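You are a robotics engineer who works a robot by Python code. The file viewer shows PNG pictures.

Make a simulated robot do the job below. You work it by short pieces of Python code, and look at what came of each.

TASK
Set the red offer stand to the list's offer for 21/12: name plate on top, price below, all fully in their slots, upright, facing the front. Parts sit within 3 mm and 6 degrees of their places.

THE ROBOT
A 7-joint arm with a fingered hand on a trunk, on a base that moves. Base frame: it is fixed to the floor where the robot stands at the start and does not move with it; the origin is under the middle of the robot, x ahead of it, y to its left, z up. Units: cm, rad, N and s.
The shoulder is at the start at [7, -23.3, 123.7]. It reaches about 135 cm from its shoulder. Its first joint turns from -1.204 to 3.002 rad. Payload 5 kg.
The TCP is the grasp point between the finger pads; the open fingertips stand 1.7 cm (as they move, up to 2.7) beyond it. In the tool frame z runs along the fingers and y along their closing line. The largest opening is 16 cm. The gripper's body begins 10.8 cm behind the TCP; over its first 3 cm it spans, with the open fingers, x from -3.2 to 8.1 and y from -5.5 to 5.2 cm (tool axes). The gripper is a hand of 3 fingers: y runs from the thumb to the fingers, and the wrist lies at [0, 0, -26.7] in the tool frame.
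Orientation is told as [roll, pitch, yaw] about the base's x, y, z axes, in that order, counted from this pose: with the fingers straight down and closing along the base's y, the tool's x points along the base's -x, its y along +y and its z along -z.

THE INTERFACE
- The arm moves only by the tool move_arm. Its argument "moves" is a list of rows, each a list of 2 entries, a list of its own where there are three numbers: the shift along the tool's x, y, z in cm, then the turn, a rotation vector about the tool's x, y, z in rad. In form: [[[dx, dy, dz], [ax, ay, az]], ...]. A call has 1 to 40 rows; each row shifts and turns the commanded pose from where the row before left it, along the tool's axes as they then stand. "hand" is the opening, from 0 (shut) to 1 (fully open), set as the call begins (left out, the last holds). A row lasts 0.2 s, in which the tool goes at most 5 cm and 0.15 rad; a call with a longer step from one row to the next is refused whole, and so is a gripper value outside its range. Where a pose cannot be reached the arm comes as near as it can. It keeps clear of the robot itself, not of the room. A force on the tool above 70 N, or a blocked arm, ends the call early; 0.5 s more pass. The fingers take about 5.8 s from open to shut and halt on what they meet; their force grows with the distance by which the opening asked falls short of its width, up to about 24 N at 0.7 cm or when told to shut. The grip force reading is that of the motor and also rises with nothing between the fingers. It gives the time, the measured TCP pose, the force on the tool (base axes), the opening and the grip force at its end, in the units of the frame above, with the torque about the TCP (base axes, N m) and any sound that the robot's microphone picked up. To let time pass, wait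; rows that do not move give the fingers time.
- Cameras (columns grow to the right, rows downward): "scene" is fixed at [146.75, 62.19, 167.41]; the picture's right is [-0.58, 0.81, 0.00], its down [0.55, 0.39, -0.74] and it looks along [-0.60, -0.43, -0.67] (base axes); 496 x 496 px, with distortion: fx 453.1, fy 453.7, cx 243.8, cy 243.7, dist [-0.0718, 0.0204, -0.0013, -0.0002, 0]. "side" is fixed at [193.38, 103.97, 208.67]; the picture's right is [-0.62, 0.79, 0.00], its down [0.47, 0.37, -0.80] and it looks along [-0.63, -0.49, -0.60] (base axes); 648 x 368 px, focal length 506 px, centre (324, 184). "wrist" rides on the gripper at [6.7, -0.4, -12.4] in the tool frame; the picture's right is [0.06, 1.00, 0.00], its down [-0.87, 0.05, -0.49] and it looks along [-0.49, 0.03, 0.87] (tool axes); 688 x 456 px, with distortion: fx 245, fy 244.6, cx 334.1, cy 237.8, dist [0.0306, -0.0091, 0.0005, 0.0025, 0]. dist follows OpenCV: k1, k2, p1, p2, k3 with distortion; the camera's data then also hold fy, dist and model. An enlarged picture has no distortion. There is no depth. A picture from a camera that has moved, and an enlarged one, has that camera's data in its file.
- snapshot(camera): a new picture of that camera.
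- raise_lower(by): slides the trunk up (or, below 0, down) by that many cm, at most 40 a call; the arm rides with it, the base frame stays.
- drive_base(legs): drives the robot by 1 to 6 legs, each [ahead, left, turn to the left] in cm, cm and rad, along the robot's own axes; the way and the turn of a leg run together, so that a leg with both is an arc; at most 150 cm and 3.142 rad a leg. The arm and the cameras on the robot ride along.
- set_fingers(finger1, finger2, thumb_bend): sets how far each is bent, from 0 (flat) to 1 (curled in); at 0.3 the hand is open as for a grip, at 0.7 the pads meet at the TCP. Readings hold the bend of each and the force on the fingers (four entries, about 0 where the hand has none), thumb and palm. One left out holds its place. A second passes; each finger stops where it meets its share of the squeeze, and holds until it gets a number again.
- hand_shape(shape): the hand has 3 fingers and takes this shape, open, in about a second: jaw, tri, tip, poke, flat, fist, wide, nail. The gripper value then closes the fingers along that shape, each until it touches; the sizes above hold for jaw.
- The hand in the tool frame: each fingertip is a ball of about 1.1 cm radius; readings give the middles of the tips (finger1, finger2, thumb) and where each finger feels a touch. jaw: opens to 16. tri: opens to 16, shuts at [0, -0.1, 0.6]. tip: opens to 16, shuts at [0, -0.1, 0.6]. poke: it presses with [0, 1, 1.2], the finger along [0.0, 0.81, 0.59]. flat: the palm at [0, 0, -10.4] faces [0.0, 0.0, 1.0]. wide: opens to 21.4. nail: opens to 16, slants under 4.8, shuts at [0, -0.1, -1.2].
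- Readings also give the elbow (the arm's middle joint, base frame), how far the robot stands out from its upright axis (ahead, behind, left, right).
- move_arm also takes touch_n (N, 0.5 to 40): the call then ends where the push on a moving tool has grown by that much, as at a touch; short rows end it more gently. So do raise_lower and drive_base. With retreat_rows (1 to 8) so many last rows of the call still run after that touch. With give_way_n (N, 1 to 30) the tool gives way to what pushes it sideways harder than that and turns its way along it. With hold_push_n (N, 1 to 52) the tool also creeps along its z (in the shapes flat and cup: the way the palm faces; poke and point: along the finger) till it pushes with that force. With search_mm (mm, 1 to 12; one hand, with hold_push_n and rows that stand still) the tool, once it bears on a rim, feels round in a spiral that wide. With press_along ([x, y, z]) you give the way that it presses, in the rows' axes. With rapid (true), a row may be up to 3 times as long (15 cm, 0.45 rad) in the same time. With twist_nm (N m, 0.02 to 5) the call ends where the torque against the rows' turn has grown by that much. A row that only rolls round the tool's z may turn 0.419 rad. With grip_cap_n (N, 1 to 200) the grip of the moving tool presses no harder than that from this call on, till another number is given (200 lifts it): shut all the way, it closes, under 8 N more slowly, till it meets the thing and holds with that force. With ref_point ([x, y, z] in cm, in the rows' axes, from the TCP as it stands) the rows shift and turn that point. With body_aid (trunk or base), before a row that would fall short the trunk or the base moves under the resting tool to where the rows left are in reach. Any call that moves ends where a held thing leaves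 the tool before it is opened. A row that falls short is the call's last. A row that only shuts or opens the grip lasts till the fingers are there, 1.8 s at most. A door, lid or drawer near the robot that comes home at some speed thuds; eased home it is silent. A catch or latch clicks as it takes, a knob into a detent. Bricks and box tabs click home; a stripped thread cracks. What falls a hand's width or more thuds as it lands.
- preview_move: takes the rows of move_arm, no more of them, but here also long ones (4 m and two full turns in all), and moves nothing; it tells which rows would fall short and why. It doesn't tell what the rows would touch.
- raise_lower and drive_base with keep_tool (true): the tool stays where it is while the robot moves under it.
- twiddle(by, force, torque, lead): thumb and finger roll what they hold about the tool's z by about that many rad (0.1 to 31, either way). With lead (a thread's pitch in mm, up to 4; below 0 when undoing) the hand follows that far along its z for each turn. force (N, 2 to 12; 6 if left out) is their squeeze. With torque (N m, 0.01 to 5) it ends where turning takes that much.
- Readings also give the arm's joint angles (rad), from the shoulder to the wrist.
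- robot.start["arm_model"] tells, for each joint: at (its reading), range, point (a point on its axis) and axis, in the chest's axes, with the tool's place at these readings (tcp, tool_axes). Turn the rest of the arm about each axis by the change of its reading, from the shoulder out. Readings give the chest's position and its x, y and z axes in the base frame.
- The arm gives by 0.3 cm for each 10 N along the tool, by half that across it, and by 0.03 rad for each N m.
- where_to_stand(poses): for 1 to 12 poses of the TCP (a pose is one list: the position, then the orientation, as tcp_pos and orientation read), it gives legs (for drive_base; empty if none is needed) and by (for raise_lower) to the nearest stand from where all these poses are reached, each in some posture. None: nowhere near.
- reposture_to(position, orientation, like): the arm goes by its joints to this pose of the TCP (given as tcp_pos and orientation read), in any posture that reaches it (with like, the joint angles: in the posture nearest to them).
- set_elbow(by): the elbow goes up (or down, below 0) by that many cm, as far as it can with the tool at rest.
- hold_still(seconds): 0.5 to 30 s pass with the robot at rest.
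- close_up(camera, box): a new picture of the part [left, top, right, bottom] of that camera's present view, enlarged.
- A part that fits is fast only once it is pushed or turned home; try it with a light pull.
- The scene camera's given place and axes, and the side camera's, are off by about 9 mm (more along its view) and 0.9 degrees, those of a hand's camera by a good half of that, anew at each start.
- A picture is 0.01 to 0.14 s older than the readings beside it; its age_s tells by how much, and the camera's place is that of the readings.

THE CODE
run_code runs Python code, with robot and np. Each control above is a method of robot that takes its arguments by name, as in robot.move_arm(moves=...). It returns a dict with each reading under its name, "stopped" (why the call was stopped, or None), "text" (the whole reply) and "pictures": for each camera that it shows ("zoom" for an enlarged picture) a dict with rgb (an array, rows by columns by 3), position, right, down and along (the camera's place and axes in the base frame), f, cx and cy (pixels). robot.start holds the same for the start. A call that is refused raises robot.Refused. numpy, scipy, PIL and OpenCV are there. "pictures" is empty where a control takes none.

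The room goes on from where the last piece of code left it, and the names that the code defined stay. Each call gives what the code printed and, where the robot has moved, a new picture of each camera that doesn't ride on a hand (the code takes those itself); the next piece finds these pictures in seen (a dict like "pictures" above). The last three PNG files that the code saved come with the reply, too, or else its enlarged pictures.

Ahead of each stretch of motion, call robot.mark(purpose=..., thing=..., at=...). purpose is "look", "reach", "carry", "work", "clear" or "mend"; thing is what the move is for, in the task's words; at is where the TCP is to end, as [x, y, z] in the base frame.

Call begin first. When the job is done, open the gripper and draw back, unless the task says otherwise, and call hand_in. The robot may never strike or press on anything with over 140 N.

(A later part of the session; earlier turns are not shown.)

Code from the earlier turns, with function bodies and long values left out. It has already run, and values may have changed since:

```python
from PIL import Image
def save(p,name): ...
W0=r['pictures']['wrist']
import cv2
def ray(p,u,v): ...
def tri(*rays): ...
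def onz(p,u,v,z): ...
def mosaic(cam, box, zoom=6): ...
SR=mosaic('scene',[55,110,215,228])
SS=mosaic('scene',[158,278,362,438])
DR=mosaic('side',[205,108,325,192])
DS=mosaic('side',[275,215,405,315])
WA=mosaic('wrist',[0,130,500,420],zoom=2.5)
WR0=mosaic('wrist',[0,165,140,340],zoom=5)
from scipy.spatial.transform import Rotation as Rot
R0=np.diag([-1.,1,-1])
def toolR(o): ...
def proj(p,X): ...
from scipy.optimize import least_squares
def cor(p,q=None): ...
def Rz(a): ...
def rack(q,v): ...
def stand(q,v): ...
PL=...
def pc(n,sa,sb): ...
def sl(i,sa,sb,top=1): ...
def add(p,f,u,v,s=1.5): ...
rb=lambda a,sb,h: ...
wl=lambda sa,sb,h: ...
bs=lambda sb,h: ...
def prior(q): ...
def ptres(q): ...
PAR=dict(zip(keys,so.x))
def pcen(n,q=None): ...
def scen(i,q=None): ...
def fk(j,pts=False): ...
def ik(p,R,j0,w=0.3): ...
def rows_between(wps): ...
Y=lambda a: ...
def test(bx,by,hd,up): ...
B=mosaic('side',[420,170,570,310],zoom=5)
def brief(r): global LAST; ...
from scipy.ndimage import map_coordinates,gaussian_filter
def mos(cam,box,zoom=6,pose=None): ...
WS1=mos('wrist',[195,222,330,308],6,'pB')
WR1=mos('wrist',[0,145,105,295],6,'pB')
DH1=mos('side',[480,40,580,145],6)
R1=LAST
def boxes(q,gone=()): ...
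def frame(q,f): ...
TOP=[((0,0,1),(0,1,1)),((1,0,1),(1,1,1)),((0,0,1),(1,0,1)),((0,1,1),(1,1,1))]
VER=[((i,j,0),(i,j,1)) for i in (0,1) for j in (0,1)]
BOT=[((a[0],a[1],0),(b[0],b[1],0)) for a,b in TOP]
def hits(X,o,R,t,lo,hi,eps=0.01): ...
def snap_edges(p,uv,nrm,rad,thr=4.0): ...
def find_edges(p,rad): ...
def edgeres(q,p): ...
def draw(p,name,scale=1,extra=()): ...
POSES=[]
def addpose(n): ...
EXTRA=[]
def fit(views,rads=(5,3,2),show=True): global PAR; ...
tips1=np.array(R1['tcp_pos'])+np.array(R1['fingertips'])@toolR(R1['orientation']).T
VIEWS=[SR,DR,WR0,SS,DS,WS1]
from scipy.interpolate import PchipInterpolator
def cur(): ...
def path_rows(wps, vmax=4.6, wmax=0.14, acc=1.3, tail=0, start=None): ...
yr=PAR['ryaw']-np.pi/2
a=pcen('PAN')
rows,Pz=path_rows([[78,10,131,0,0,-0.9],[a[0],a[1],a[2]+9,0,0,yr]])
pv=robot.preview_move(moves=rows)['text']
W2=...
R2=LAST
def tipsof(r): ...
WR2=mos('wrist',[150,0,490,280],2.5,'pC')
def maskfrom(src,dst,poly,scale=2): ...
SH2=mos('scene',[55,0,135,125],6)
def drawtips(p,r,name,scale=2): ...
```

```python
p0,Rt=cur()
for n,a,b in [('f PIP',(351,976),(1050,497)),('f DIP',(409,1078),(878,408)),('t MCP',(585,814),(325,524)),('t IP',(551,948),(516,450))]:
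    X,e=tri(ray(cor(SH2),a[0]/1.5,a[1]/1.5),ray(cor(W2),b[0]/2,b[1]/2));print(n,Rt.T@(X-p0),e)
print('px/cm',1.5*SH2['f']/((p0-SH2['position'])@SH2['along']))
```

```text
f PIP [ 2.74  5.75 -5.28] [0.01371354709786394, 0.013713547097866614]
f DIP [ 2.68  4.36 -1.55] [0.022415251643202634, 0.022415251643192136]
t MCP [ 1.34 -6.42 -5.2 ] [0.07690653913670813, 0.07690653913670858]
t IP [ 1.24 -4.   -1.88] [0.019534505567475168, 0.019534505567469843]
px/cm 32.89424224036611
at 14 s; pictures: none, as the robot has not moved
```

```python
PINCH=np.array([0,-0.06,0.55])
def eul(R): return Rot.from_matrix(R@R0.T).as_euler('xyz')
def Rx(a): return Rot.from_rotvec([a,0,0]).as_matrix()
def grasp_pose(n,depth=1.4,tilt=-0.04):
    R=Y(PAR['ryaw']-np.pi/2)@Rx(tilt);return np.r_[pcen(n)-[0,0,depth]-R@PINCH,eul(R)]
UP=np.array([0,0,1.,0,0,0]);ZR=[[0,0,0],[0,0,0]]
def wsnap():
    p=robot.snapshot(camera='wrist')['pictures']['wrist'];p['cam']='wrist';return p
g=grasp_pose('PAN');print(g)
rows,Pz=path_rows([g+UP*5,g],vmax=2.0,acc=0.6)
robot.mark(purpose='reach',thing='PANETONE name plate',at=[float(v) for v in g[:3]])
brief(robot.move_arm(moves=rows,hand=0.115))
W3=wsnap();W3['use']='r';W3['gone']=('CAS',);draw(W3,'a.png',2)
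B=mos('scene',[55,80,138,180],6);save(B,'b.png')
```

```text
[ 72.82 -35.91 102.02   0.04   0.    -1.42]
{'time': 15.8, 'stopped': None, 'tcp_pos': [72.79, -36.02, 102.12], 'orientation': [0.036, -0.004, -1.425], 'wrist_force': [0.5, -0.2, 0.7], 'wrist_torque': [0.01, -0.01, 0.03], 'opening': 1.98, 'grip_force': 0.0, 'finger forces': [0.0, 0.0, 0.1, 0.1, 0.1, 0.0], 'fingertips': [[1.56, 1.9, 0.59], [-1.54, 1.92, 0.47], [-0.06, -2.15, 0.46]], 'joint angles': [1.859, 0.99, -2.201, 1.293, -1.199, 0.251, 1.361], 'elbow': [32.17, -22.82, 150.95], 'robot x, y, heading': [19.59, 55.69, -0.369], 'chest position': [20.03, 54.49, 143.65]}
["joints allow a turn about the tool's z of: [1.745, -4.363]"]
Traceback (most recent call last):
  File "code21", line 14, in <module>
    W3=wsnap();W3['use']='r';W3['gone']=('CAS',);draw(W3,'a.png',2)
                                                 ~~~~^^^^^^^^^^^^^^
  File "code17", line 86, in draw
    cv2.line(im,tuple(int(v) for v in e[0]),tuple(int(v) for v in e[1]),(0,255,255) if kind!='held' else (0,0,255),1,cv2.LINE_AA,4)
    ~~~~~~~~^^^^^^^^^^^^^^^^^^^^^^^^^^^^^^^^^^^^^^^^^^^^^^^^^^^^^^^^^^^^^^^^^^^^^^^^^^^^^^^^^^^^^^^^^^^^^^^^^^^^^^^^^^^^^^^^^^^^^^^
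cv2.error: OpenCV(4.12.0) :-1: error: (-5:Bad argument) in function 'line'
> Overload resolution failed:
>  - Can't parse 'pt2'. Sequence item with index 0 has a wrong type
>  - Can't parse 'pt2'. Sequence item with index 0 has a wrong type
at 16 s; pictures: scene, side
```

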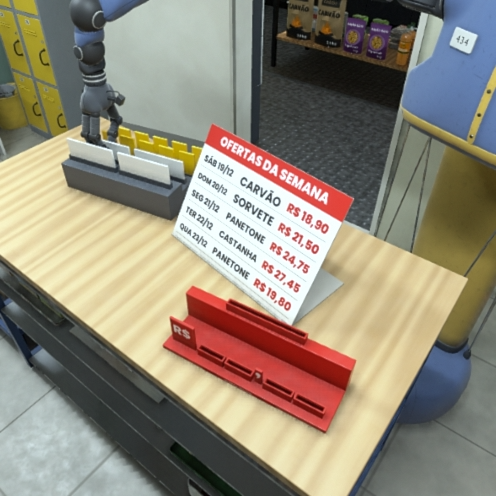

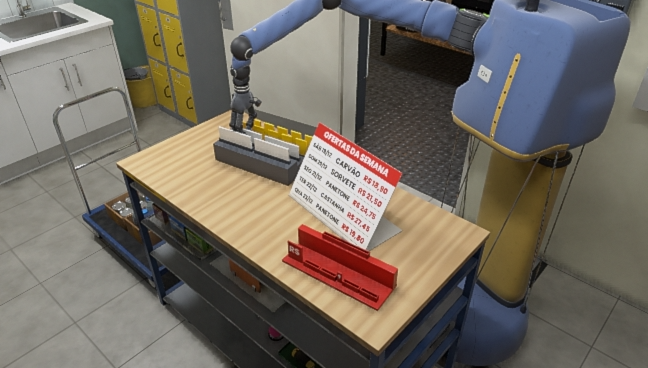

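```python
def draw(p,name,scale=1,extra=()):
    im=cv2.resize(p['rgb'],None,fx=scale,fy=scale,interpolation=cv2.INTER_CUBIC);c=cor(p);q=PAR
    for f,lo,hi,kind in list(boxes(q,p.get('gone',())))+list(extra):
        if kind=='occ' or (isinstance(f,str) and f not in p.get('use','rs')): continue
        R,t=frame(q,f) if isinstance(f,str) else f;lo=np.array(lo);hi=np.array(hi)
        for a,b in TOP+(VER+BOT if kind=='held' else []):
            X=(lo+np.array([a,b])*(hi-lo))@R.T+t;D=X-c['position']
            if ((D@c['along'])/np.linalg.norm(D,axis=1)).min()<0.45: continue
            e=((proj(c,X)+.5)*scale-.5)*16
            cv2.line(im,tuple(int(v) for v in e[0]),tuple(int(v) for v in e[1]),(0,255,255) if kind!='held' else (0,0,255),1,cv2.LINE_AA,4)
    Image.fromarray(im).save(name)
draw(W3,'a.png',2)
B=mos('scene',[55,80,138,180],6);save(B,'b.png')
```

```text
at 16 s; pictures: a.png, b.png
```

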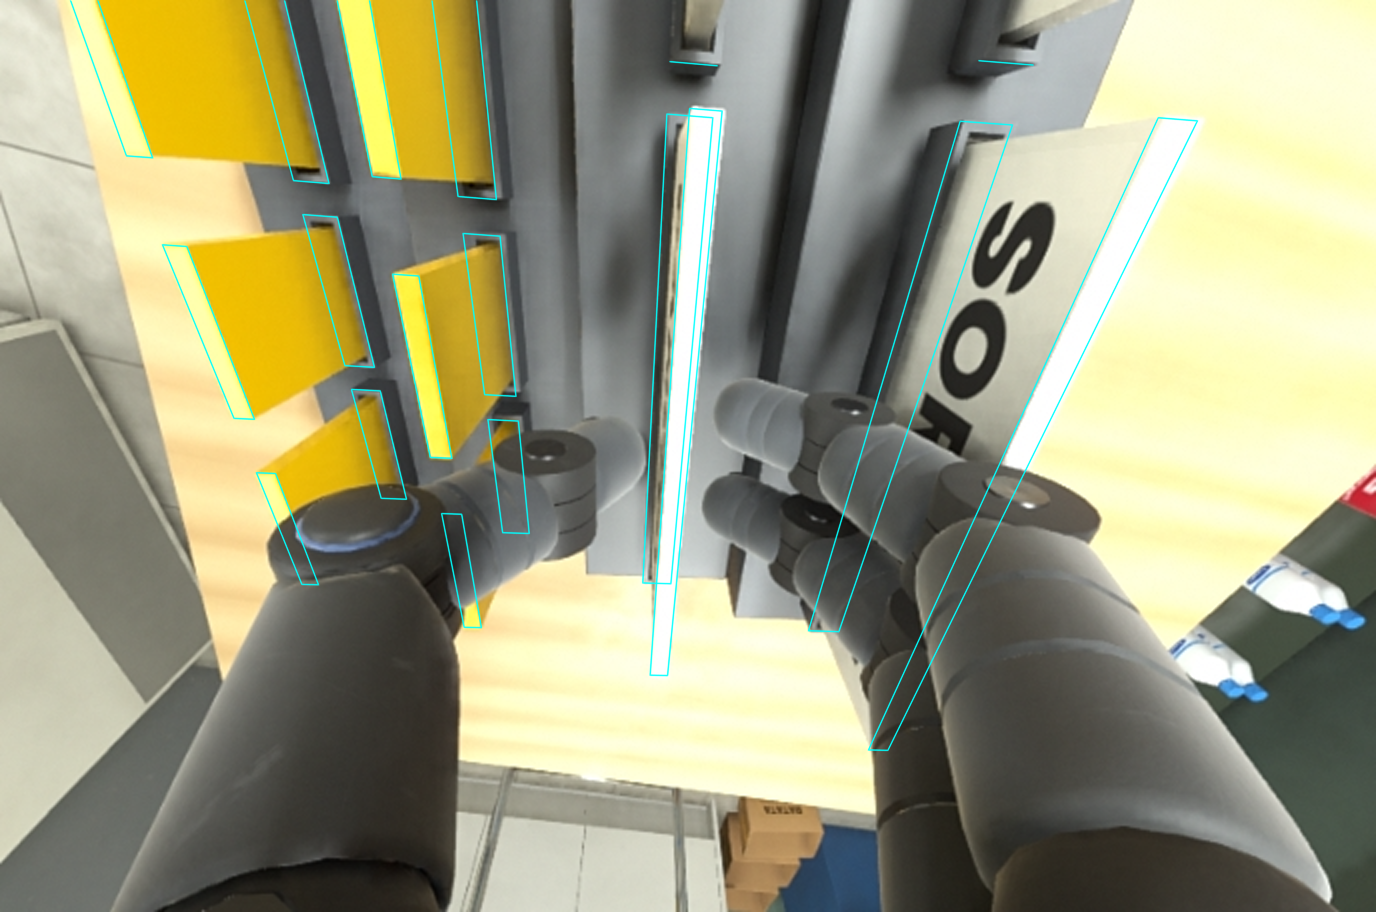

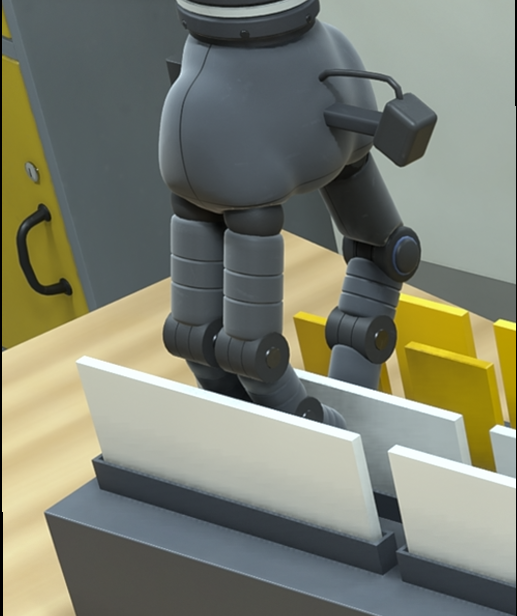

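```python
addpose('pD');R3=LAST
WR3=mos('wrist',[30,20,620,350],2,'pD');WR3['use']='r'
FM=[[(80,912),(230,580),(265,520),(340,480),(440,470),(495,440),(590,410),(650,440),(650,480),(600,560),(470,630),(470,912)],[(705,400),(740,370),(900,390),(1110,490),(1376,912),(850,912),(850,700),(695,540),(700,480)]]
def fmask(p,src):
    return [maskfrom(src,p,a) for a in FM]
WR3['mask']=fmask(WR3,W3)
brief(robot.move_arm(moves=[ZR],hand=0,grip_cap_n=12))
W4=wsnap();W4['use']='r';draw(W4,'a.png',2)
```

```text
{'time': 17.3, 'stopped': None, 'tcp_pos': [72.86, -35.88, 101.93], 'orientation': [0.036, -0.002, -1.423], 'wrist_force': [0.3, -0.1, 0.7], 'wrist_torque': [-0.03, 0.01, -0.01], 'opening': 0.35, 'grip_force': 12.2, 'finger forces': [4.6, 4.5, 0.1, 0.0, 9.2, 0.1], 'fingertips': [[1.45, 1.17, 0.65], [-1.47, 1.25, 0.56], [-0.04, -1.17, 0.41]], 'joint angles': [1.859, 0.99, -2.201, 1.293, -1.199, 0.251, 1.361], 'elbow': [31.8, -22.87, 150.89], 'robot x, y, heading': [19.59, 55.69, -0.369], 'chest position': [20.03, 54.47, 143.64]}
['mean force: [0.18, -0.11, 0.06]', 'touch: [[1.48, 0.32, 0.43], [-1.46, 0.26, 0.47], [-0.06, -0.23, 0.51]]', "joints allow a turn about the tool's z of: [1.745, -4.363]"]
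at 17 s; pictures: scene, side, a.png
```

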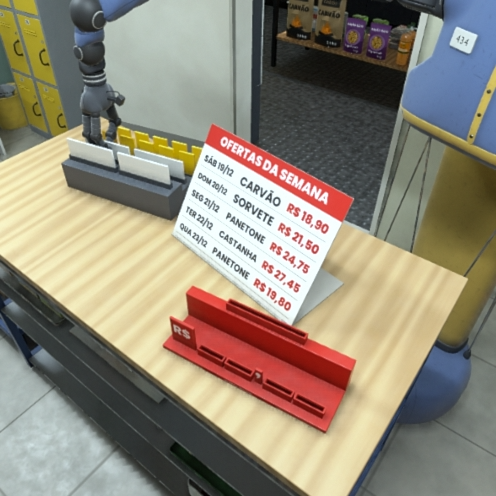

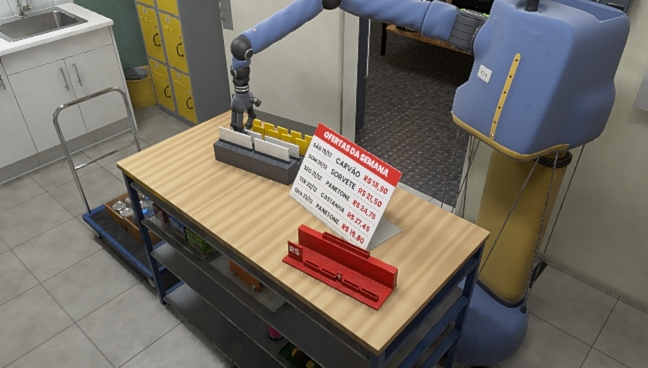

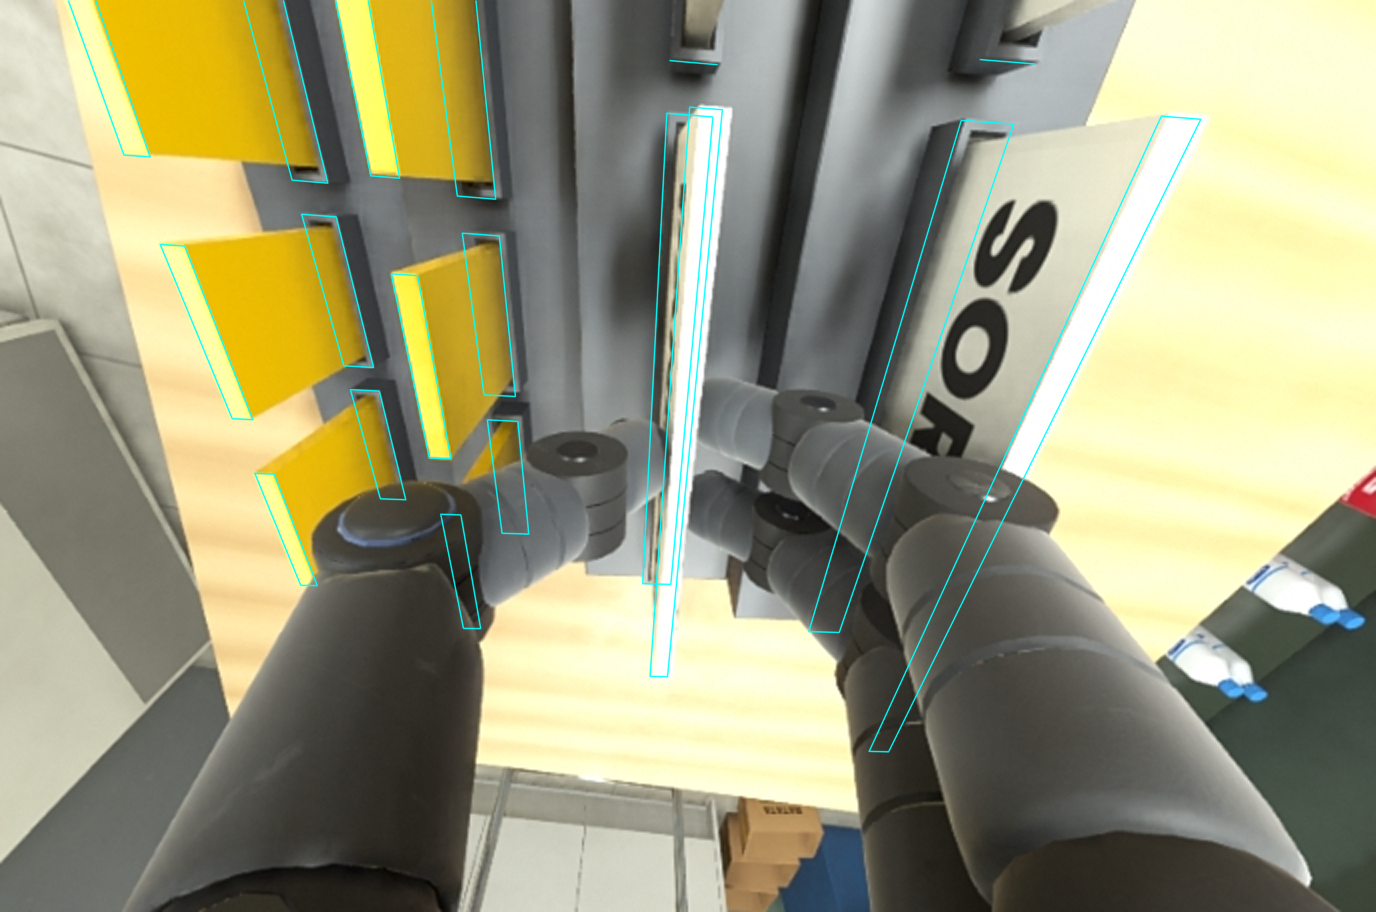

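```python
b=scen(0)
robot.mark(purpose='carry',thing='PANETONE name plate',at=[float(b[0]),float(b[1]),float(b[2]+3.8)])
def pose(): return np.r_[LAST['tcp_pos'],LAST['orientation']]
rows,Pz=path_rows([pose()+UP*5],vmax=1.2,acc=0.4)
brief(robot.move_arm(moves=rows))
W5=wsnap();W5['use']='r';W5['gone']=('PAN',);draw(W5,'a.png',2)
B=mos('scene',[55,80,138,180],6);save(B,'b.png')
```

```text
{'time': 19.0, 'stopped': None, 'tcp_pos': [72.85, -35.99, 106.89], 'orientation': [0.036, -0.002, -1.423], 'wrist_force': [-1.2, 0.0, -1.1], 'wrist_torque': [0.01, -0.01, -0.03], 'opening': 0.35, 'grip_force': 11.7, 'finger forces': [4.6, 4.7, 0.1, 0.1, 9.4, 0.1], 'fingertips': [[1.45, 1.17, 0.65], [-1.47, 1.25, 0.56], [-0.04, -1.17, 0.41]], 'joint angles': [1.916, 0.998, -2.18, 1.302, -1.274, 0.258, 1.346], 'elbow': [31.05, -22.59, 152.9], 'robot x, y, heading': [19.59, 55.69, -0.369], 'chest position': [20.03, 54.49, 143.65]}
['touch: [[1.56, 0.29, 0.54], [-1.45, 0.32, 0.56], [-0.02, -0.33, 0.53]]', "joints allow a turn about the tool's z of: [1.745, -4.363]"]
at 19 s; pictures: scene, side, a.png, b.png
```

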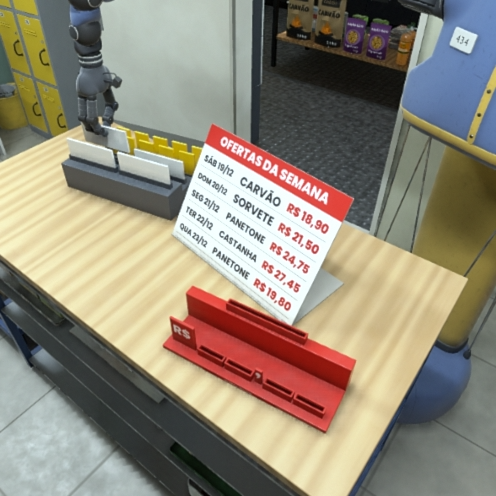

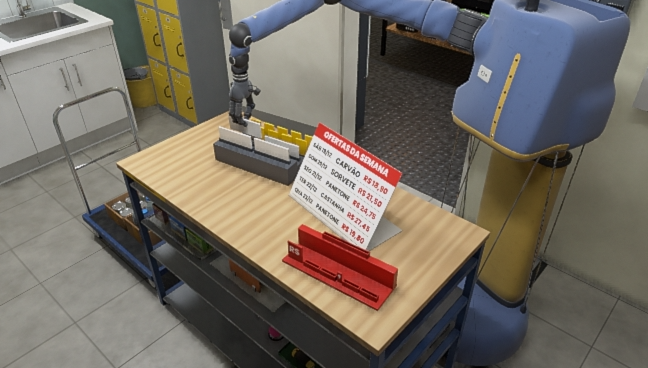

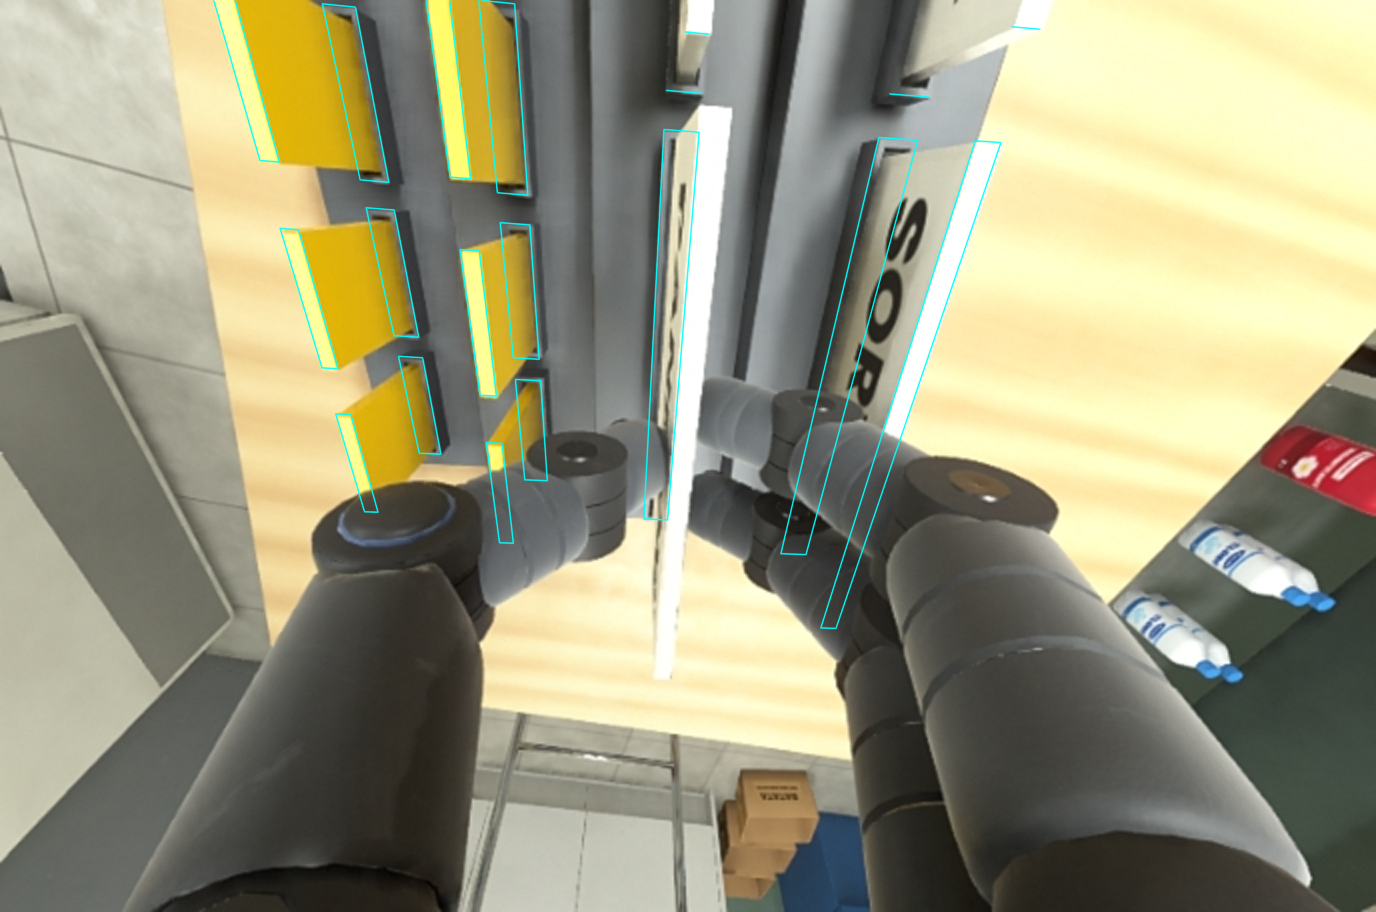

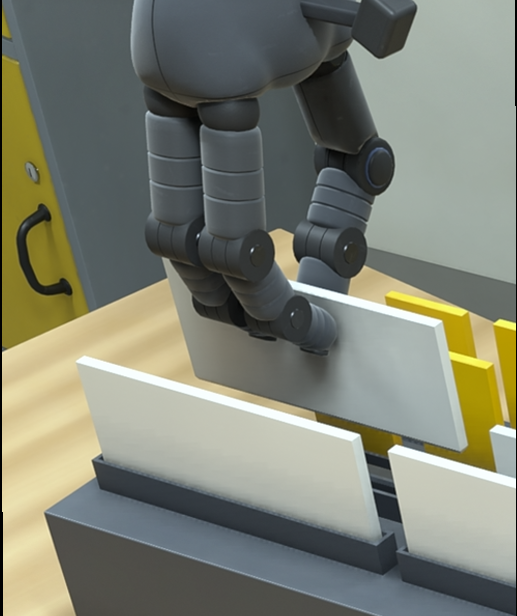

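```python
R5=LAST
for p in (WR2,WR3): p['sig']=1.5
VIEWS.append(WR3);fit(VIEWS,rads=(3,2))
def heldframe(h,r=None):
    r=r or LAST;p0=np.array(r['tcp_pos']);Rt=toolR(r['orientation'])
    return Rt@Rot.from_rotvec(h[3:6]).as_matrix(),p0+Rt@h[:3]   # origin: middle of top edge; z down the plate
def heldpts(h,w,c,r=None):
    R,t=heldframe(h,r);c=np.atleast_2d(c)*[w/2,0.3,h[6]];return c@R.T+t
ob=[(W5,(1,-1,0),699/2,105.5/2,.5),(W5,(1,1,0),731/2,107/2,.5),(W5,(-1,-1,0),655/2,678/2,.5),(W5,(-1,1,0),671/2,679/2,.5),(W5,(1,-1,1),677/2,130/2,.5),
(B,(1,1,0),433,324,1),(B,(1,-1,0),442,320,1),(B,(1,1,1),459,452,1),(B,(1,-1,1),468,446,1),(B,(-1,1,1),196,377,1)]
so=least_squares(lambda h:np.concatenate([(proj(cor(p),heldpts(h,16,c))[0]-[u,v])/s for p,c,u,v,s in ob]),[0,0,-0.9,0,0,0,6.5]);HP=so.x
print(np.round(HP,3).tolist(),so.fun)
```

```text
T=90.395±0.22, rx=68.086±0.13, ry=-27.477±0.14, ryaw=0.148±0.00, P=6.794±0.01, t=0.611±0.00, wd=5.005±0.01, pd=6.999±0.01, wn=16.013±0.03, pn=18.001±0.04, z0=8.933±0.19, z1=10.952±0.19, z2=12.472±0.19, z3=14.990±0.19, Lr=36.986±0.19, h0=0.343±0.22, h1=2.913±0.22, h2=5.593±0.22, h3=8.111±0.22, rso=1.259±0.01, rsd=5.907±0.02, rsn=16.910±0.03, rhs=1.723±0.11, sx=99.299±0.24, sy=35.905±0.14, syaw=0.070±0.00, L=35.837±0.12, tw=2.440±0.11, hw=8.341±0.20, hb=1.250±0.20, hs=1.973±0.05, so=1.489±0.01, si=0.953±0.01, sn=16.906±0.04, sd=5.913±0.02, ad=7.812±0.03, b1=-7.507±0.02, b2=-1.210±0.01, b3=7.200±0.02, b4=13.498±0.03, ab1=10.261±0.09, bw=0.044±0.04, scene0=0.977±0.33, scene1=-0.553±0.14, scene2=-0.449±0.31, scene3=0.203±0.07, scene4=1.356±0.17, scene5=0.924±0.15, side0=-0.321±0.46, side1=-0.809±0.18, side2=-0.160±0.46, side3=0.426±0.08, side4=-1.205±0.18, side5=-0.258±0.15, wrist0=-0.169±0.12, wrist1=-0.026±0.18, wrist2=0.079±0.11, wrist3=-0.391±0.16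, wrist4=-0.314±0.16, wrist5=-0.575±0.23, lb_0=73.074±0.29, lb_1=41.407±0.14, lb_2=90.276±0.23, lt_0=76.310±0.55, lt_1=40.441±0.23, lt_2=116.533±0.29, lt2_0=67.589±0.54, lt2_1=-0.367±0.44, lt2_2=116.538±0.35
{'pA': array([ 0.01,  0.01, -0.01, -0.06, -0.13, -0.06]), 'pB': array([ 0.01,  0.01,  0.01, -0.06, -0.13,  0.08]), 'pC': array([-0.01,  0.04,  0.04,  0.18, -0.11, -0.05]), 'pD': array([-0.02, -0.02, -0.04,  0.09,  0.08,  0.06])}
[(594, 0.19), (471, 0.18), (579, 0.18), (409, 0.08), (320, 0.12), (305, 0.08), (538, 0.24), (436, 0.18)]
[0.074, 0.121, -0.966, 0.056, 0.009, -0.001, 6.675] [ 0.08 -2.24  0.63 -0.98 -1.16 -1.26  0.06 -2.2  -0.62  5.36 -0.58 -0.21 -1.54 -2.16  0.71 -0.82 -0.61 -0.94 -1.26  1.19]
at 19 s; pictures: none, as the robot has not moved
```

```python
def place_pose(i,h,gap):
    Rp=Y(PAR['syaw']+np.pi/2);Rt=Rp@Rot.from_rotvec(h[3:6]).as_matrix().T
    return np.r_[scen(i)+[0,0,gap+h[6]]-Rt@h[:3],eul(Rt)]
g=place_pose(0,HP,2.0);print(g);c=pose()
wps=[[c[0]+0.3,c[1],112.5,c[3],c[4],c[5]],[c[0]+3,c[1]+3,115.5,c[3],c[4],c[5]+0.2],[90,-3,116,0.05,0,0.15],[g[0]-0.3,g[1]-3,g[2]+4.5,g[3],g[4],g[5]-0.1],g]
rows,Pz=path_rows(wps,vmax=4.0,wmax=0.13,acc=0.9)
print(len(rows));pv=robot.preview_move(moves=rows)['text'];print(pv)
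if pv.startswith('every'):
    brief(robot.move_arm(moves=rows))
    W6=wsnap();W6['use']='s';R6=LAST
    hb=lambda h,w:[(heldframe(h),[-w/2,-.3,0],[w/2,.3,h[6]],'held')]
    draw(W6,'a.png',2,hb(HP,16))
    S6=mos('scene',[180,215,360,425],6);S6['use']='s';draw(S6,'b.png',1,hb(HP,16))
```

```text
[ 99.36  35.99 108.41   0.06  -0.01   1.64]
30
every row is in reach
fingertips at the last pose, as now bent (base frame): [[98.2, 34.6, 108.0], [98.0, 37.6, 108.0], [100.5, 36.2, 108.0]]
{'time': 23.5, 'stopped': 'stopped in row 20: the held thing left the tool; the commanded pose is now the measured one', 'tcp_pos': [93.13, 7.63, 116.03], 'orientation': [0.051, -0.004, 0.588], 'wrist_force': [-0.2, -0.2, 0.6], 'wrist_torque': [0.01, 0.03, -0.01], 'opening': 0.0, 'grip_force': 3.1, 'finger forces': [0.0, 0.1, 0.0, 0.1, 0.0, 0.1], 'fingertips': [[1.48, 0.76, 0.5], [-1.52, 0.74, 0.48], [0.09, -0.6, 0.18]], 'joint angles': [2.028, 0.463, -2.176, 1.541, -1.185, 0.461, 0.08], 'elbow': [53.66, -6.32, 164.36], 'robot x, y, heading': [19.59, 55.69, -0.369], 'chest position': [20.12, 54.7, 143.62]}
["joints allow a turn about the tool's z of: [2.967, -3.142]", 'heard: thud', 'stopped in row 20: the held thing left the tool; the commanded pose is now the measured one']
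at 24 s; pictures: scene, side, a.png, b.png
```

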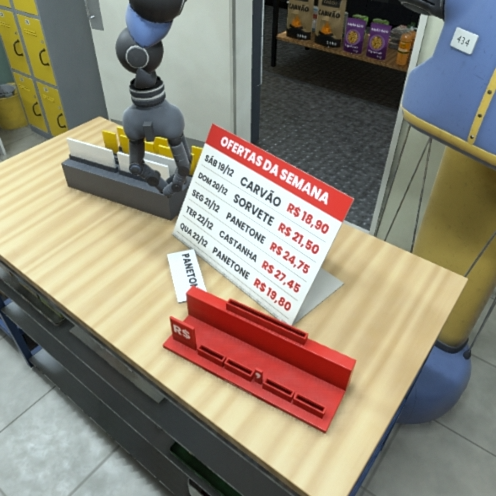

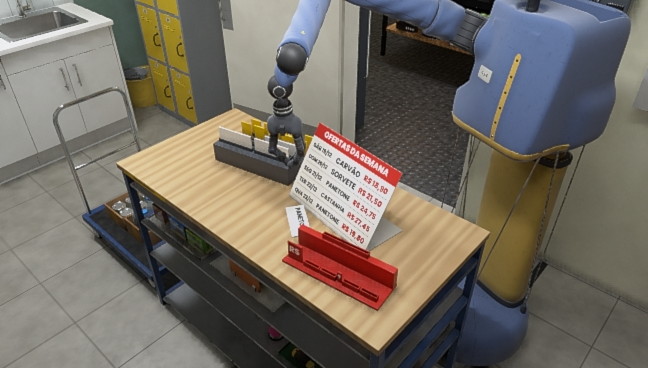

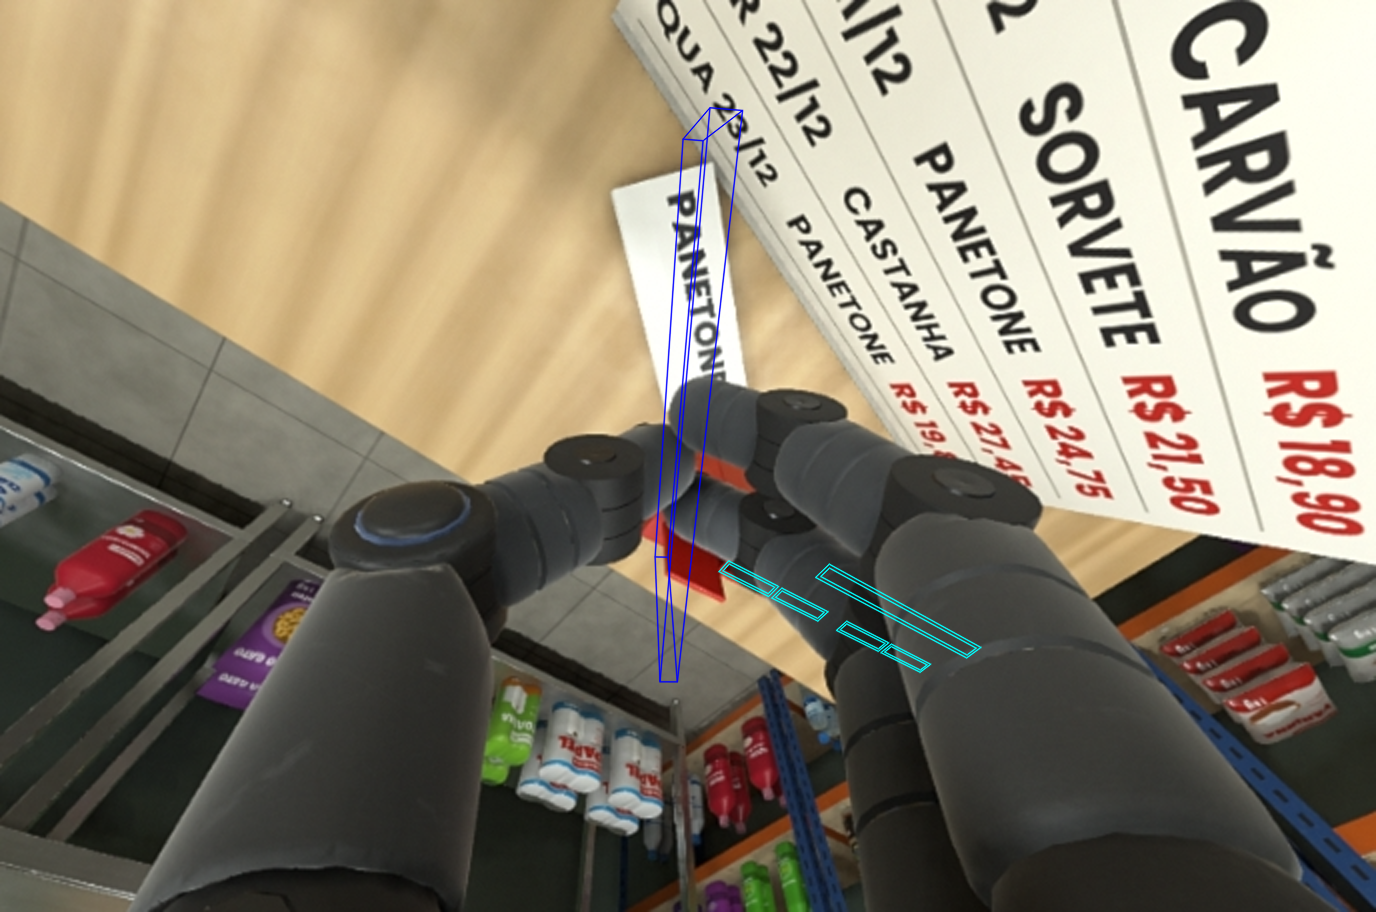

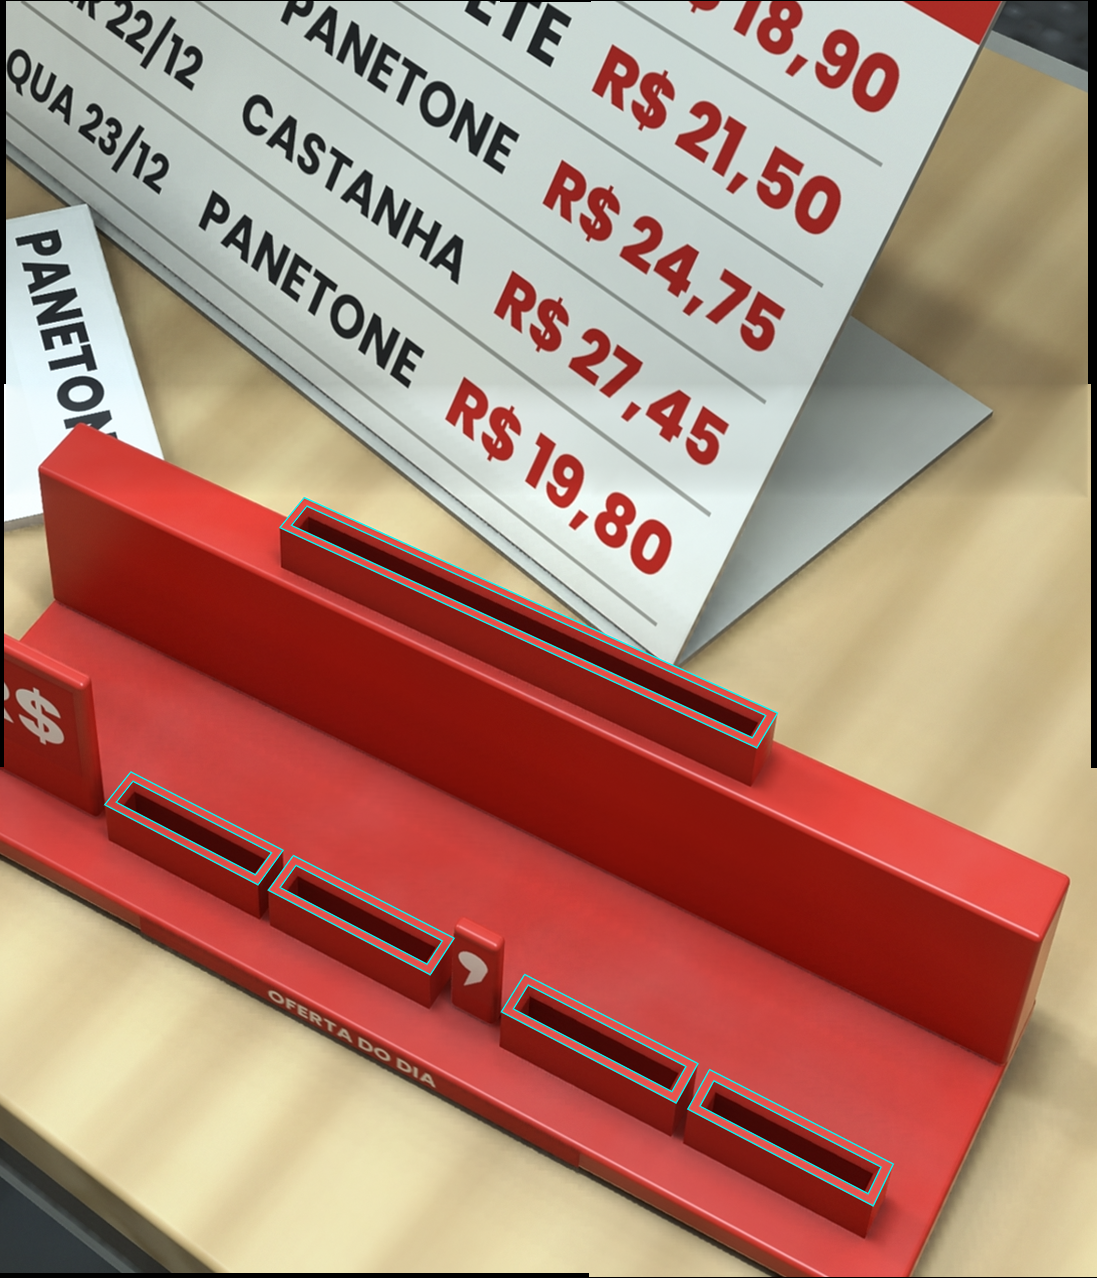

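```python
S7=mos('scene',[150,225,235,345],6);S7['use']='s';save(S7,'a.png')
W7=mos('wrist',[270,50,420,215],4);Image.fromarray(W7['rgb']).resize((W7['rgb'].shape[1]*3//2,W7['rgb'].shape[0]*3//2),Image.LANCZOS).save('b.png')
D7=mos('side',[205,108,330,245],6);D7['use']='r';D7['gone']=('PAN',);draw(D7,'c.png',1.3)
for k in ['lb','lt','lt2']: print(k,proj(cor(S6),[PAR[f'{k}_{i}'] for i in range(3)]),proj(cor(D7),[PAR[f'{k}_{i}'] for i in range(3)])*1.3)
print(Pz[:22])
def ona(p,u,v,a):
    o,d=ray(cor(p),u,v);R,t=frame(PAR,'s');o=(o-t)@R;d=d@R;return o+d*(a-o[0])/d[0]
def tos(X): R,t=frame(PAR,'s');return (np.array(X)-t)@R
for a,b in [((75,236),(150,480)),((218,308),(241,451))]: print(tos(tri(ray(cor(SS),*a),ray(cor(WS1),*b))[0]))
print(tos(onz(cor(SS),96,367,PAR['T']+PAR['hb'])),tos(onz(cor(SS),233,438,PAR['T']+PAR['hb'])))
```

```text
lb [[991.97 412.  ]] [[1540.49  956.67]]
lt [[1044.78 -101.6 ]] [[1534.47  505.62]]
lt2 [[ 196.59 -552.19]] [[892.13 111.28]]
[[ 72.85 -35.99 106.89   0.04  -0.    -1.42]
 [ 72.86 -35.99 107.76   0.04  -0.    -1.42]
 [ 72.9  -35.99 109.51   0.04  -0.    -1.42]
 [ 73.1  -35.99 112.12   0.04  -0.    -1.42]
 [ 74.4  -34.77 114.62   0.04  -0.    -1.34]
 [ 75.98 -32.8  115.51   0.04  -0.    -1.21]
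 [ 77.49 -30.56 115.62   0.04  -0.    -1.09]
 [ 78.96 -28.15 115.71   0.04  -0.    -0.96]
 [ 80.4  -25.6  115.78   0.04  -0.    -0.83]
 [ 81.8  -22.93 115.85   0.04  -0.    -0.71]
 [ 83.16 -20.16 115.9    0.04  -0.    -0.58]
 [ 84.46 -17.3  115.93   0.04  -0.    -0.46]
 [ 85.72 -14.38 115.96   0.04  -0.    -0.33]
 [ 86.93 -11.41 115.98   0.05  -0.    -0.2 ]
 [ 88.08  -8.41 115.99   0.05  -0.    -0.08]
 [ 89.17  -5.41 116.     0.05  -0.     0.05]
 [ 90.2   -2.41 116.     0.05  -0.     0.17]
 [ 91.18   0.62 115.98   0.05  -0.     0.3 ]
 [ 92.14   3.71 115.92   0.05  -0.     0.43]
 [ 93.08   6.84 115.83   0.05  -0.     0.55]
 [ 93.98  10.02 115.7    0.05  -0.     0.68]
 [ 94.86  13.24 115.53   0.05  -0.     0.81]]
[  8.03 -16.88   8.31]
[  8.03 -11.22   8.28]
[  8.05 -16.92   1.25] [  8.02 -11.26   1.25]
at 24 s; pictures: a.png, b.png, c.png
```

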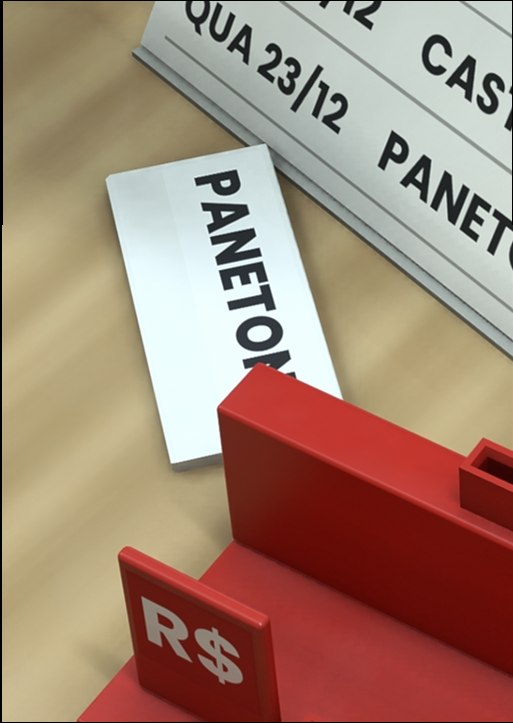

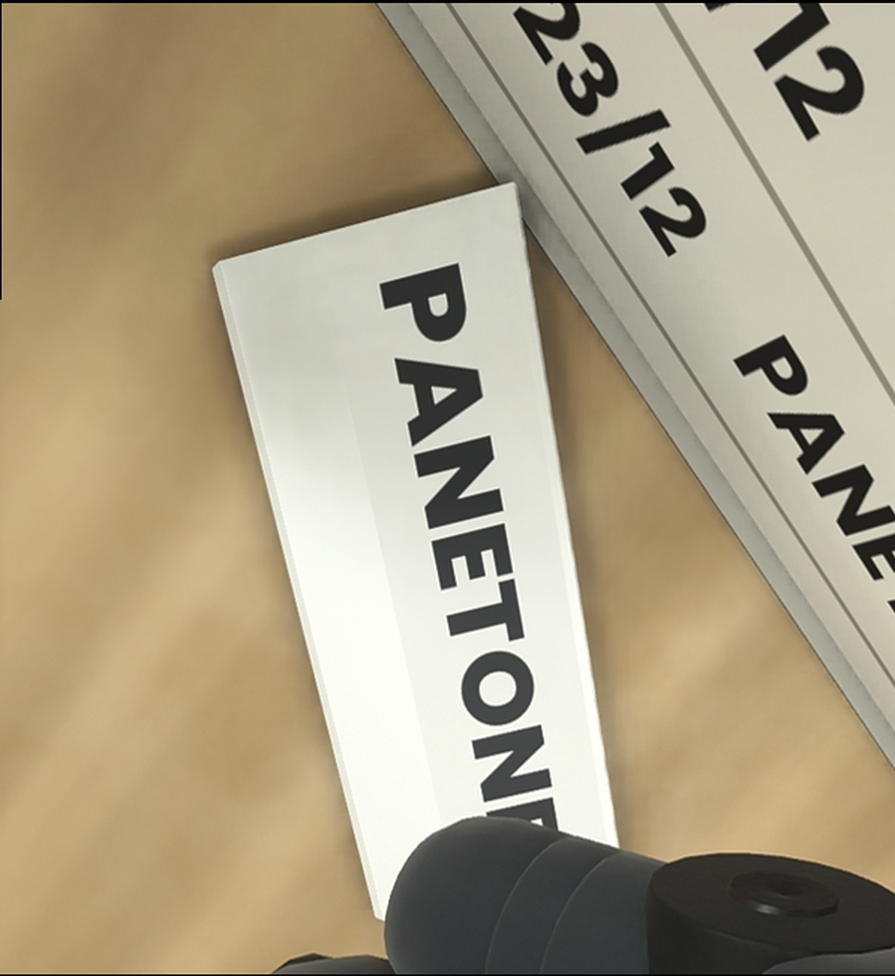

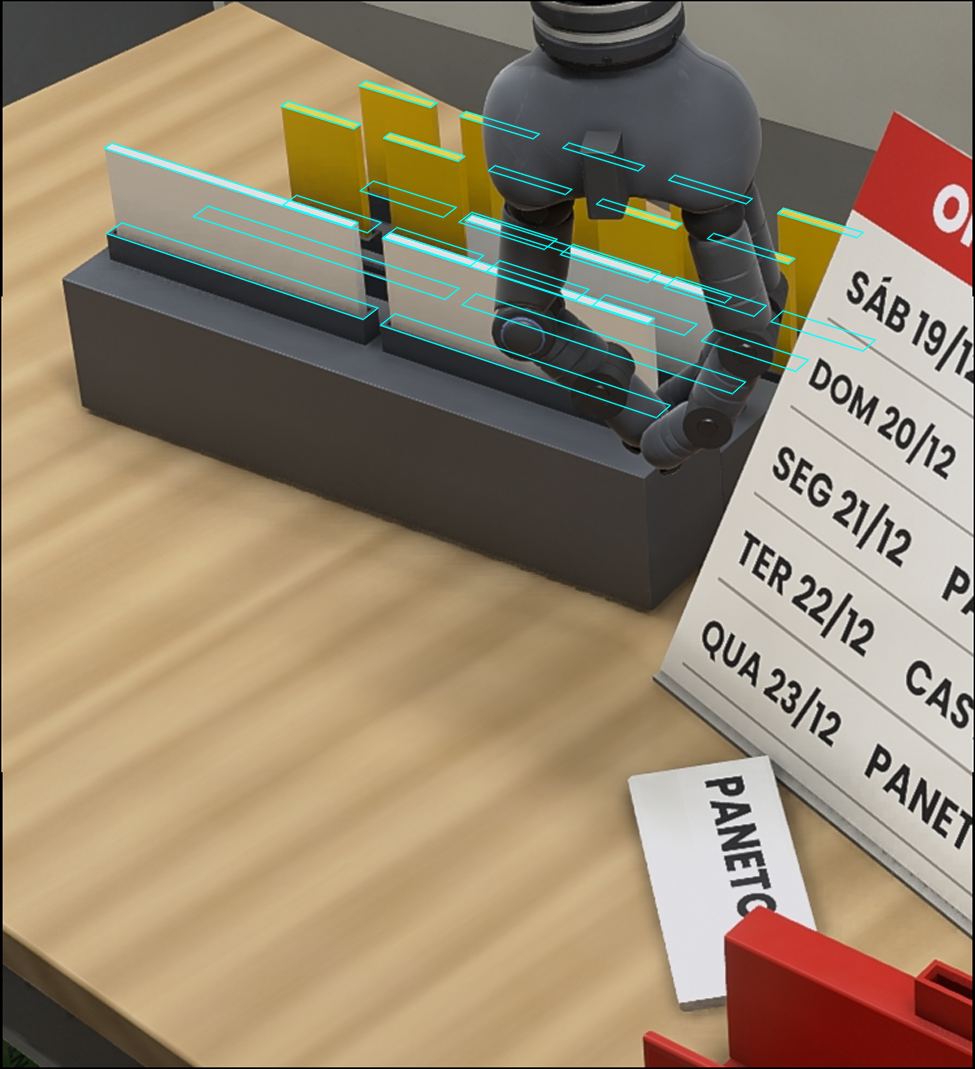

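```python
# plate frame: origin centre; x along reading direction, y toward its top edge, z out of the printed face
def flat(h,c): return Rot.from_euler('xyz',h[3:6]).apply(np.atleast_2d(c))+h[:3]
def f(h):
    H=h[6]/2
    ob=[(S7,(-8,H,.3),267,144),(S7,(-8,-H+.18,.3),110,174),(S7,(8,-H+.18,.3),174,463),(S7,(8,-H+.18,-.3),175,472),
    (W7,(-8,H,.3),514/1.5,183/1.5),(W7,(-8,-H+.18,.3),220/1.5,260/1.5),
    (D7,(-8,H,.3),768/1.3,755/1.3),(D7,(-8,-H+.18,.3),632/1.3,774/1.3),(D7,(8,-H+.18,.3),683/1.3,1002/1.3)]
    r=[proj(cor(p),flat(h,c))[0]-[u,v] for p,c,u,v in ob]
    for p,y,u,v in [(W7,H,618/1.5,843/1.5),(W7,-H+.18,381/1.5,912/1.5),(S7,H,340,395)]:
        e=proj(cor(p),flat(h,[(-8,y,.3),(8,y,.3)]));d=(e[1]-e[0])/np.linalg.norm(e[1]-e[0]);w=[u,v]-e[0];r.append([d[0]*w[1]-d[1]*w[0]])
    return np.concatenate(r)
so=least_squares(f,[92,8,90.7,0,0,0.85,6.8]);FP=so.x;print(np.round(FP,3).tolist(),so.fun)
H=FP[6]/2;print(flat(FP,[(-8,H,-.3),(8,H,-.3),(8,-H,-.3),(-8,-H,-.3)]))
print('list lip',onz(cor(S7),132,51,90.65),onz(cor(S7),510,362,90.65),'wall corner',stand(PAR,[-1.7,-17.9,0]))
ysd=PAR['syaw']
BR=stand(PAR,[4.4,-15.6,8.34+.3]);print(BR)
for pitch in (0.15,0.3,0.45):
    Rh=Y(ysd+np.pi)@Rx(np.pi/2-pitch);e=stand(PAR,[4.4,-17.3,8.64])
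    w=[cur(),(FP[:3]+[0,0,6],Y(FP[5])),(FP[:3]+[0,0,1.3],Y(FP[5])),(FP[:3]+[4,-2,12],Y(2.0)),(BR+[0,0,4],Y(ysd+np.pi)),(BR+[0,0,1.3],Y(ysd+np.pi)),(BR+[0,-3,5],Y(ysd+np.pi)),(e-6*Rh[:,2],Rh),(e,Rh),(e+[0,-2,8],Rh),(e+[-2,0,14],Y(ysd+2.6)),(scen(0)+[0,0,9],Y(ysd+np.pi/2))]
    print(pitch,Rh[:,2],Rh[:,1],robot.preview_move(moves=rows_between(w))['text'])
```

```text
[92.103, 9.387, 90.539, 0.009, 0.011, 0.877, 6.781] [ 0.22 -0.27  0.03 -0.2   1.3  -0.91  1.92  0.47  0.73 -0.44 -1.12  0.4   0.74  0.51 -0.14  0.43 -0.46 -0.17 -1.99 -1.76  0.27]
[[84.38  5.4  90.36]
 [94.61 17.7  90.18]
 [99.82 13.37 90.12]
 [89.59  1.07 90.3 ]]
list lip [82.87 -3.45 90.65] [88.45 20.76 90.65] wall corner [98.86 17.93 90.4 ]
[104.79  20.65  99.04]
0.15 [-0.07  0.99 -0.15] [ 0.01 -0.15 -0.99] every row is in reach
fingertips at the last pose, as now bent (base frame): [[98.7, 34.3, 109.0], [98.5, 37.3, 109.0], [100.0, 35.9, 109.2]]
0.3 [-0.07  0.95 -0.3 ] [ 0.02 -0.29 -0.96] every row is in reach
fingertips at the last pose, as now bent (base frame): [[98.7, 34.3, 109.0], [98.5, 37.3, 109.0], [100.0, 35.9, 109.2]]
0.45 [-0.06  0.9  -0.43] [ 0.03 -0.43 -0.9 ] every row is in reach
fingertips at the last pose, as now bent (base frame): [[98.7, 34.3, 109.0], [98.5, 37.3, 109.0], [100.0, 35.9, 109.2]]
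at 24 s; pictures: scene, side
```

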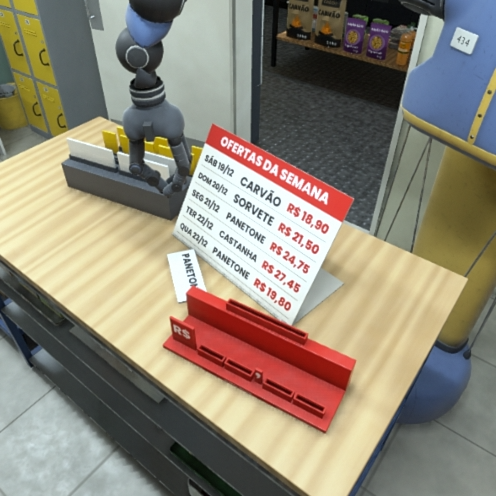

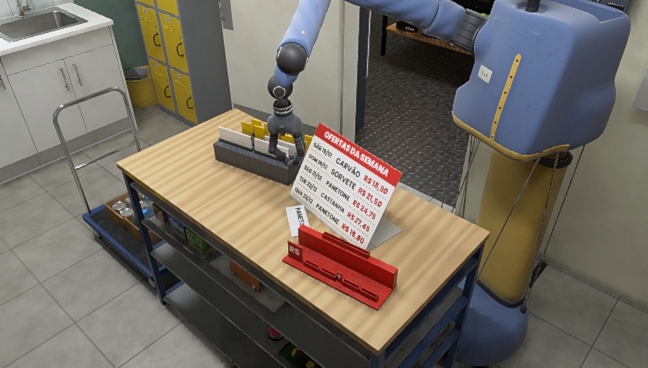

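```python
TT=90.17
Rg=Y(FP[5])@Rx(-0.015);cg=flat(FP,(0.3,-0.05,0))[0];g=np.r_[cg[:2],TT+1.6,eul(Rg)];print(g)
robot.mark(purpose='mend',thing='fallen PANETONE name plate',at=[float(v) for v in g[:3]])
rows,Pz=path_rows([g+UP*10,g+UP*2.0],vmax=2.0,acc=0.6)
brief(robot.move_arm(moves=rows,hand=0.5))
def fb(h): return [((Rot.from_euler('xyz',h[3:6]).as_matrix(),h[:3]),[-8,-h[6]/2,-.3],[8,h[6]/2,.3],'held')]
W8=wsnap();W8['use']='s';draw(W8,'a.png',2,fb(FP))
B=mos('scene',[135,190,235,320],6);drawtips(B,LAST,'b.png',1.3)
```

```text
[92.33  9.59 91.77  0.02  0.    0.88]
{'time': 26.9, 'stopped': None, 'tcp_pos': [92.44, 9.62, 93.6], 'orientation': [0.022, 0.005, 0.874], 'wrist_force': [-0.7, 0.2, -0.3], 'wrist_torque': [0.02, -0.03, -0.01], 'opening': 8.02, 'grip_force': 0.0, 'finger forces': [0.0, 0.1, 0.0, 0.1, 0.1, 0.0], 'fingertips': [[1.5, 5.09, 0.65], [-1.51, 5.1, 0.65], [0.03, -5.18, 0.51]], 'joint angles': [1.758, 0.428, -2.211, 1.518, -1.025, 0.211, -0.152], 'elbow': [58.75, -6.4, 151.41], 'robot x, y, heading': [19.59, 55.69, -0.369], 'chest position': [20.26, 54.76, 143.67]}
["joints allow a turn about the tool's z of: [3.316, -2.967]"]
at 27 s; pictures: scene, side, a.png, b.png
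```

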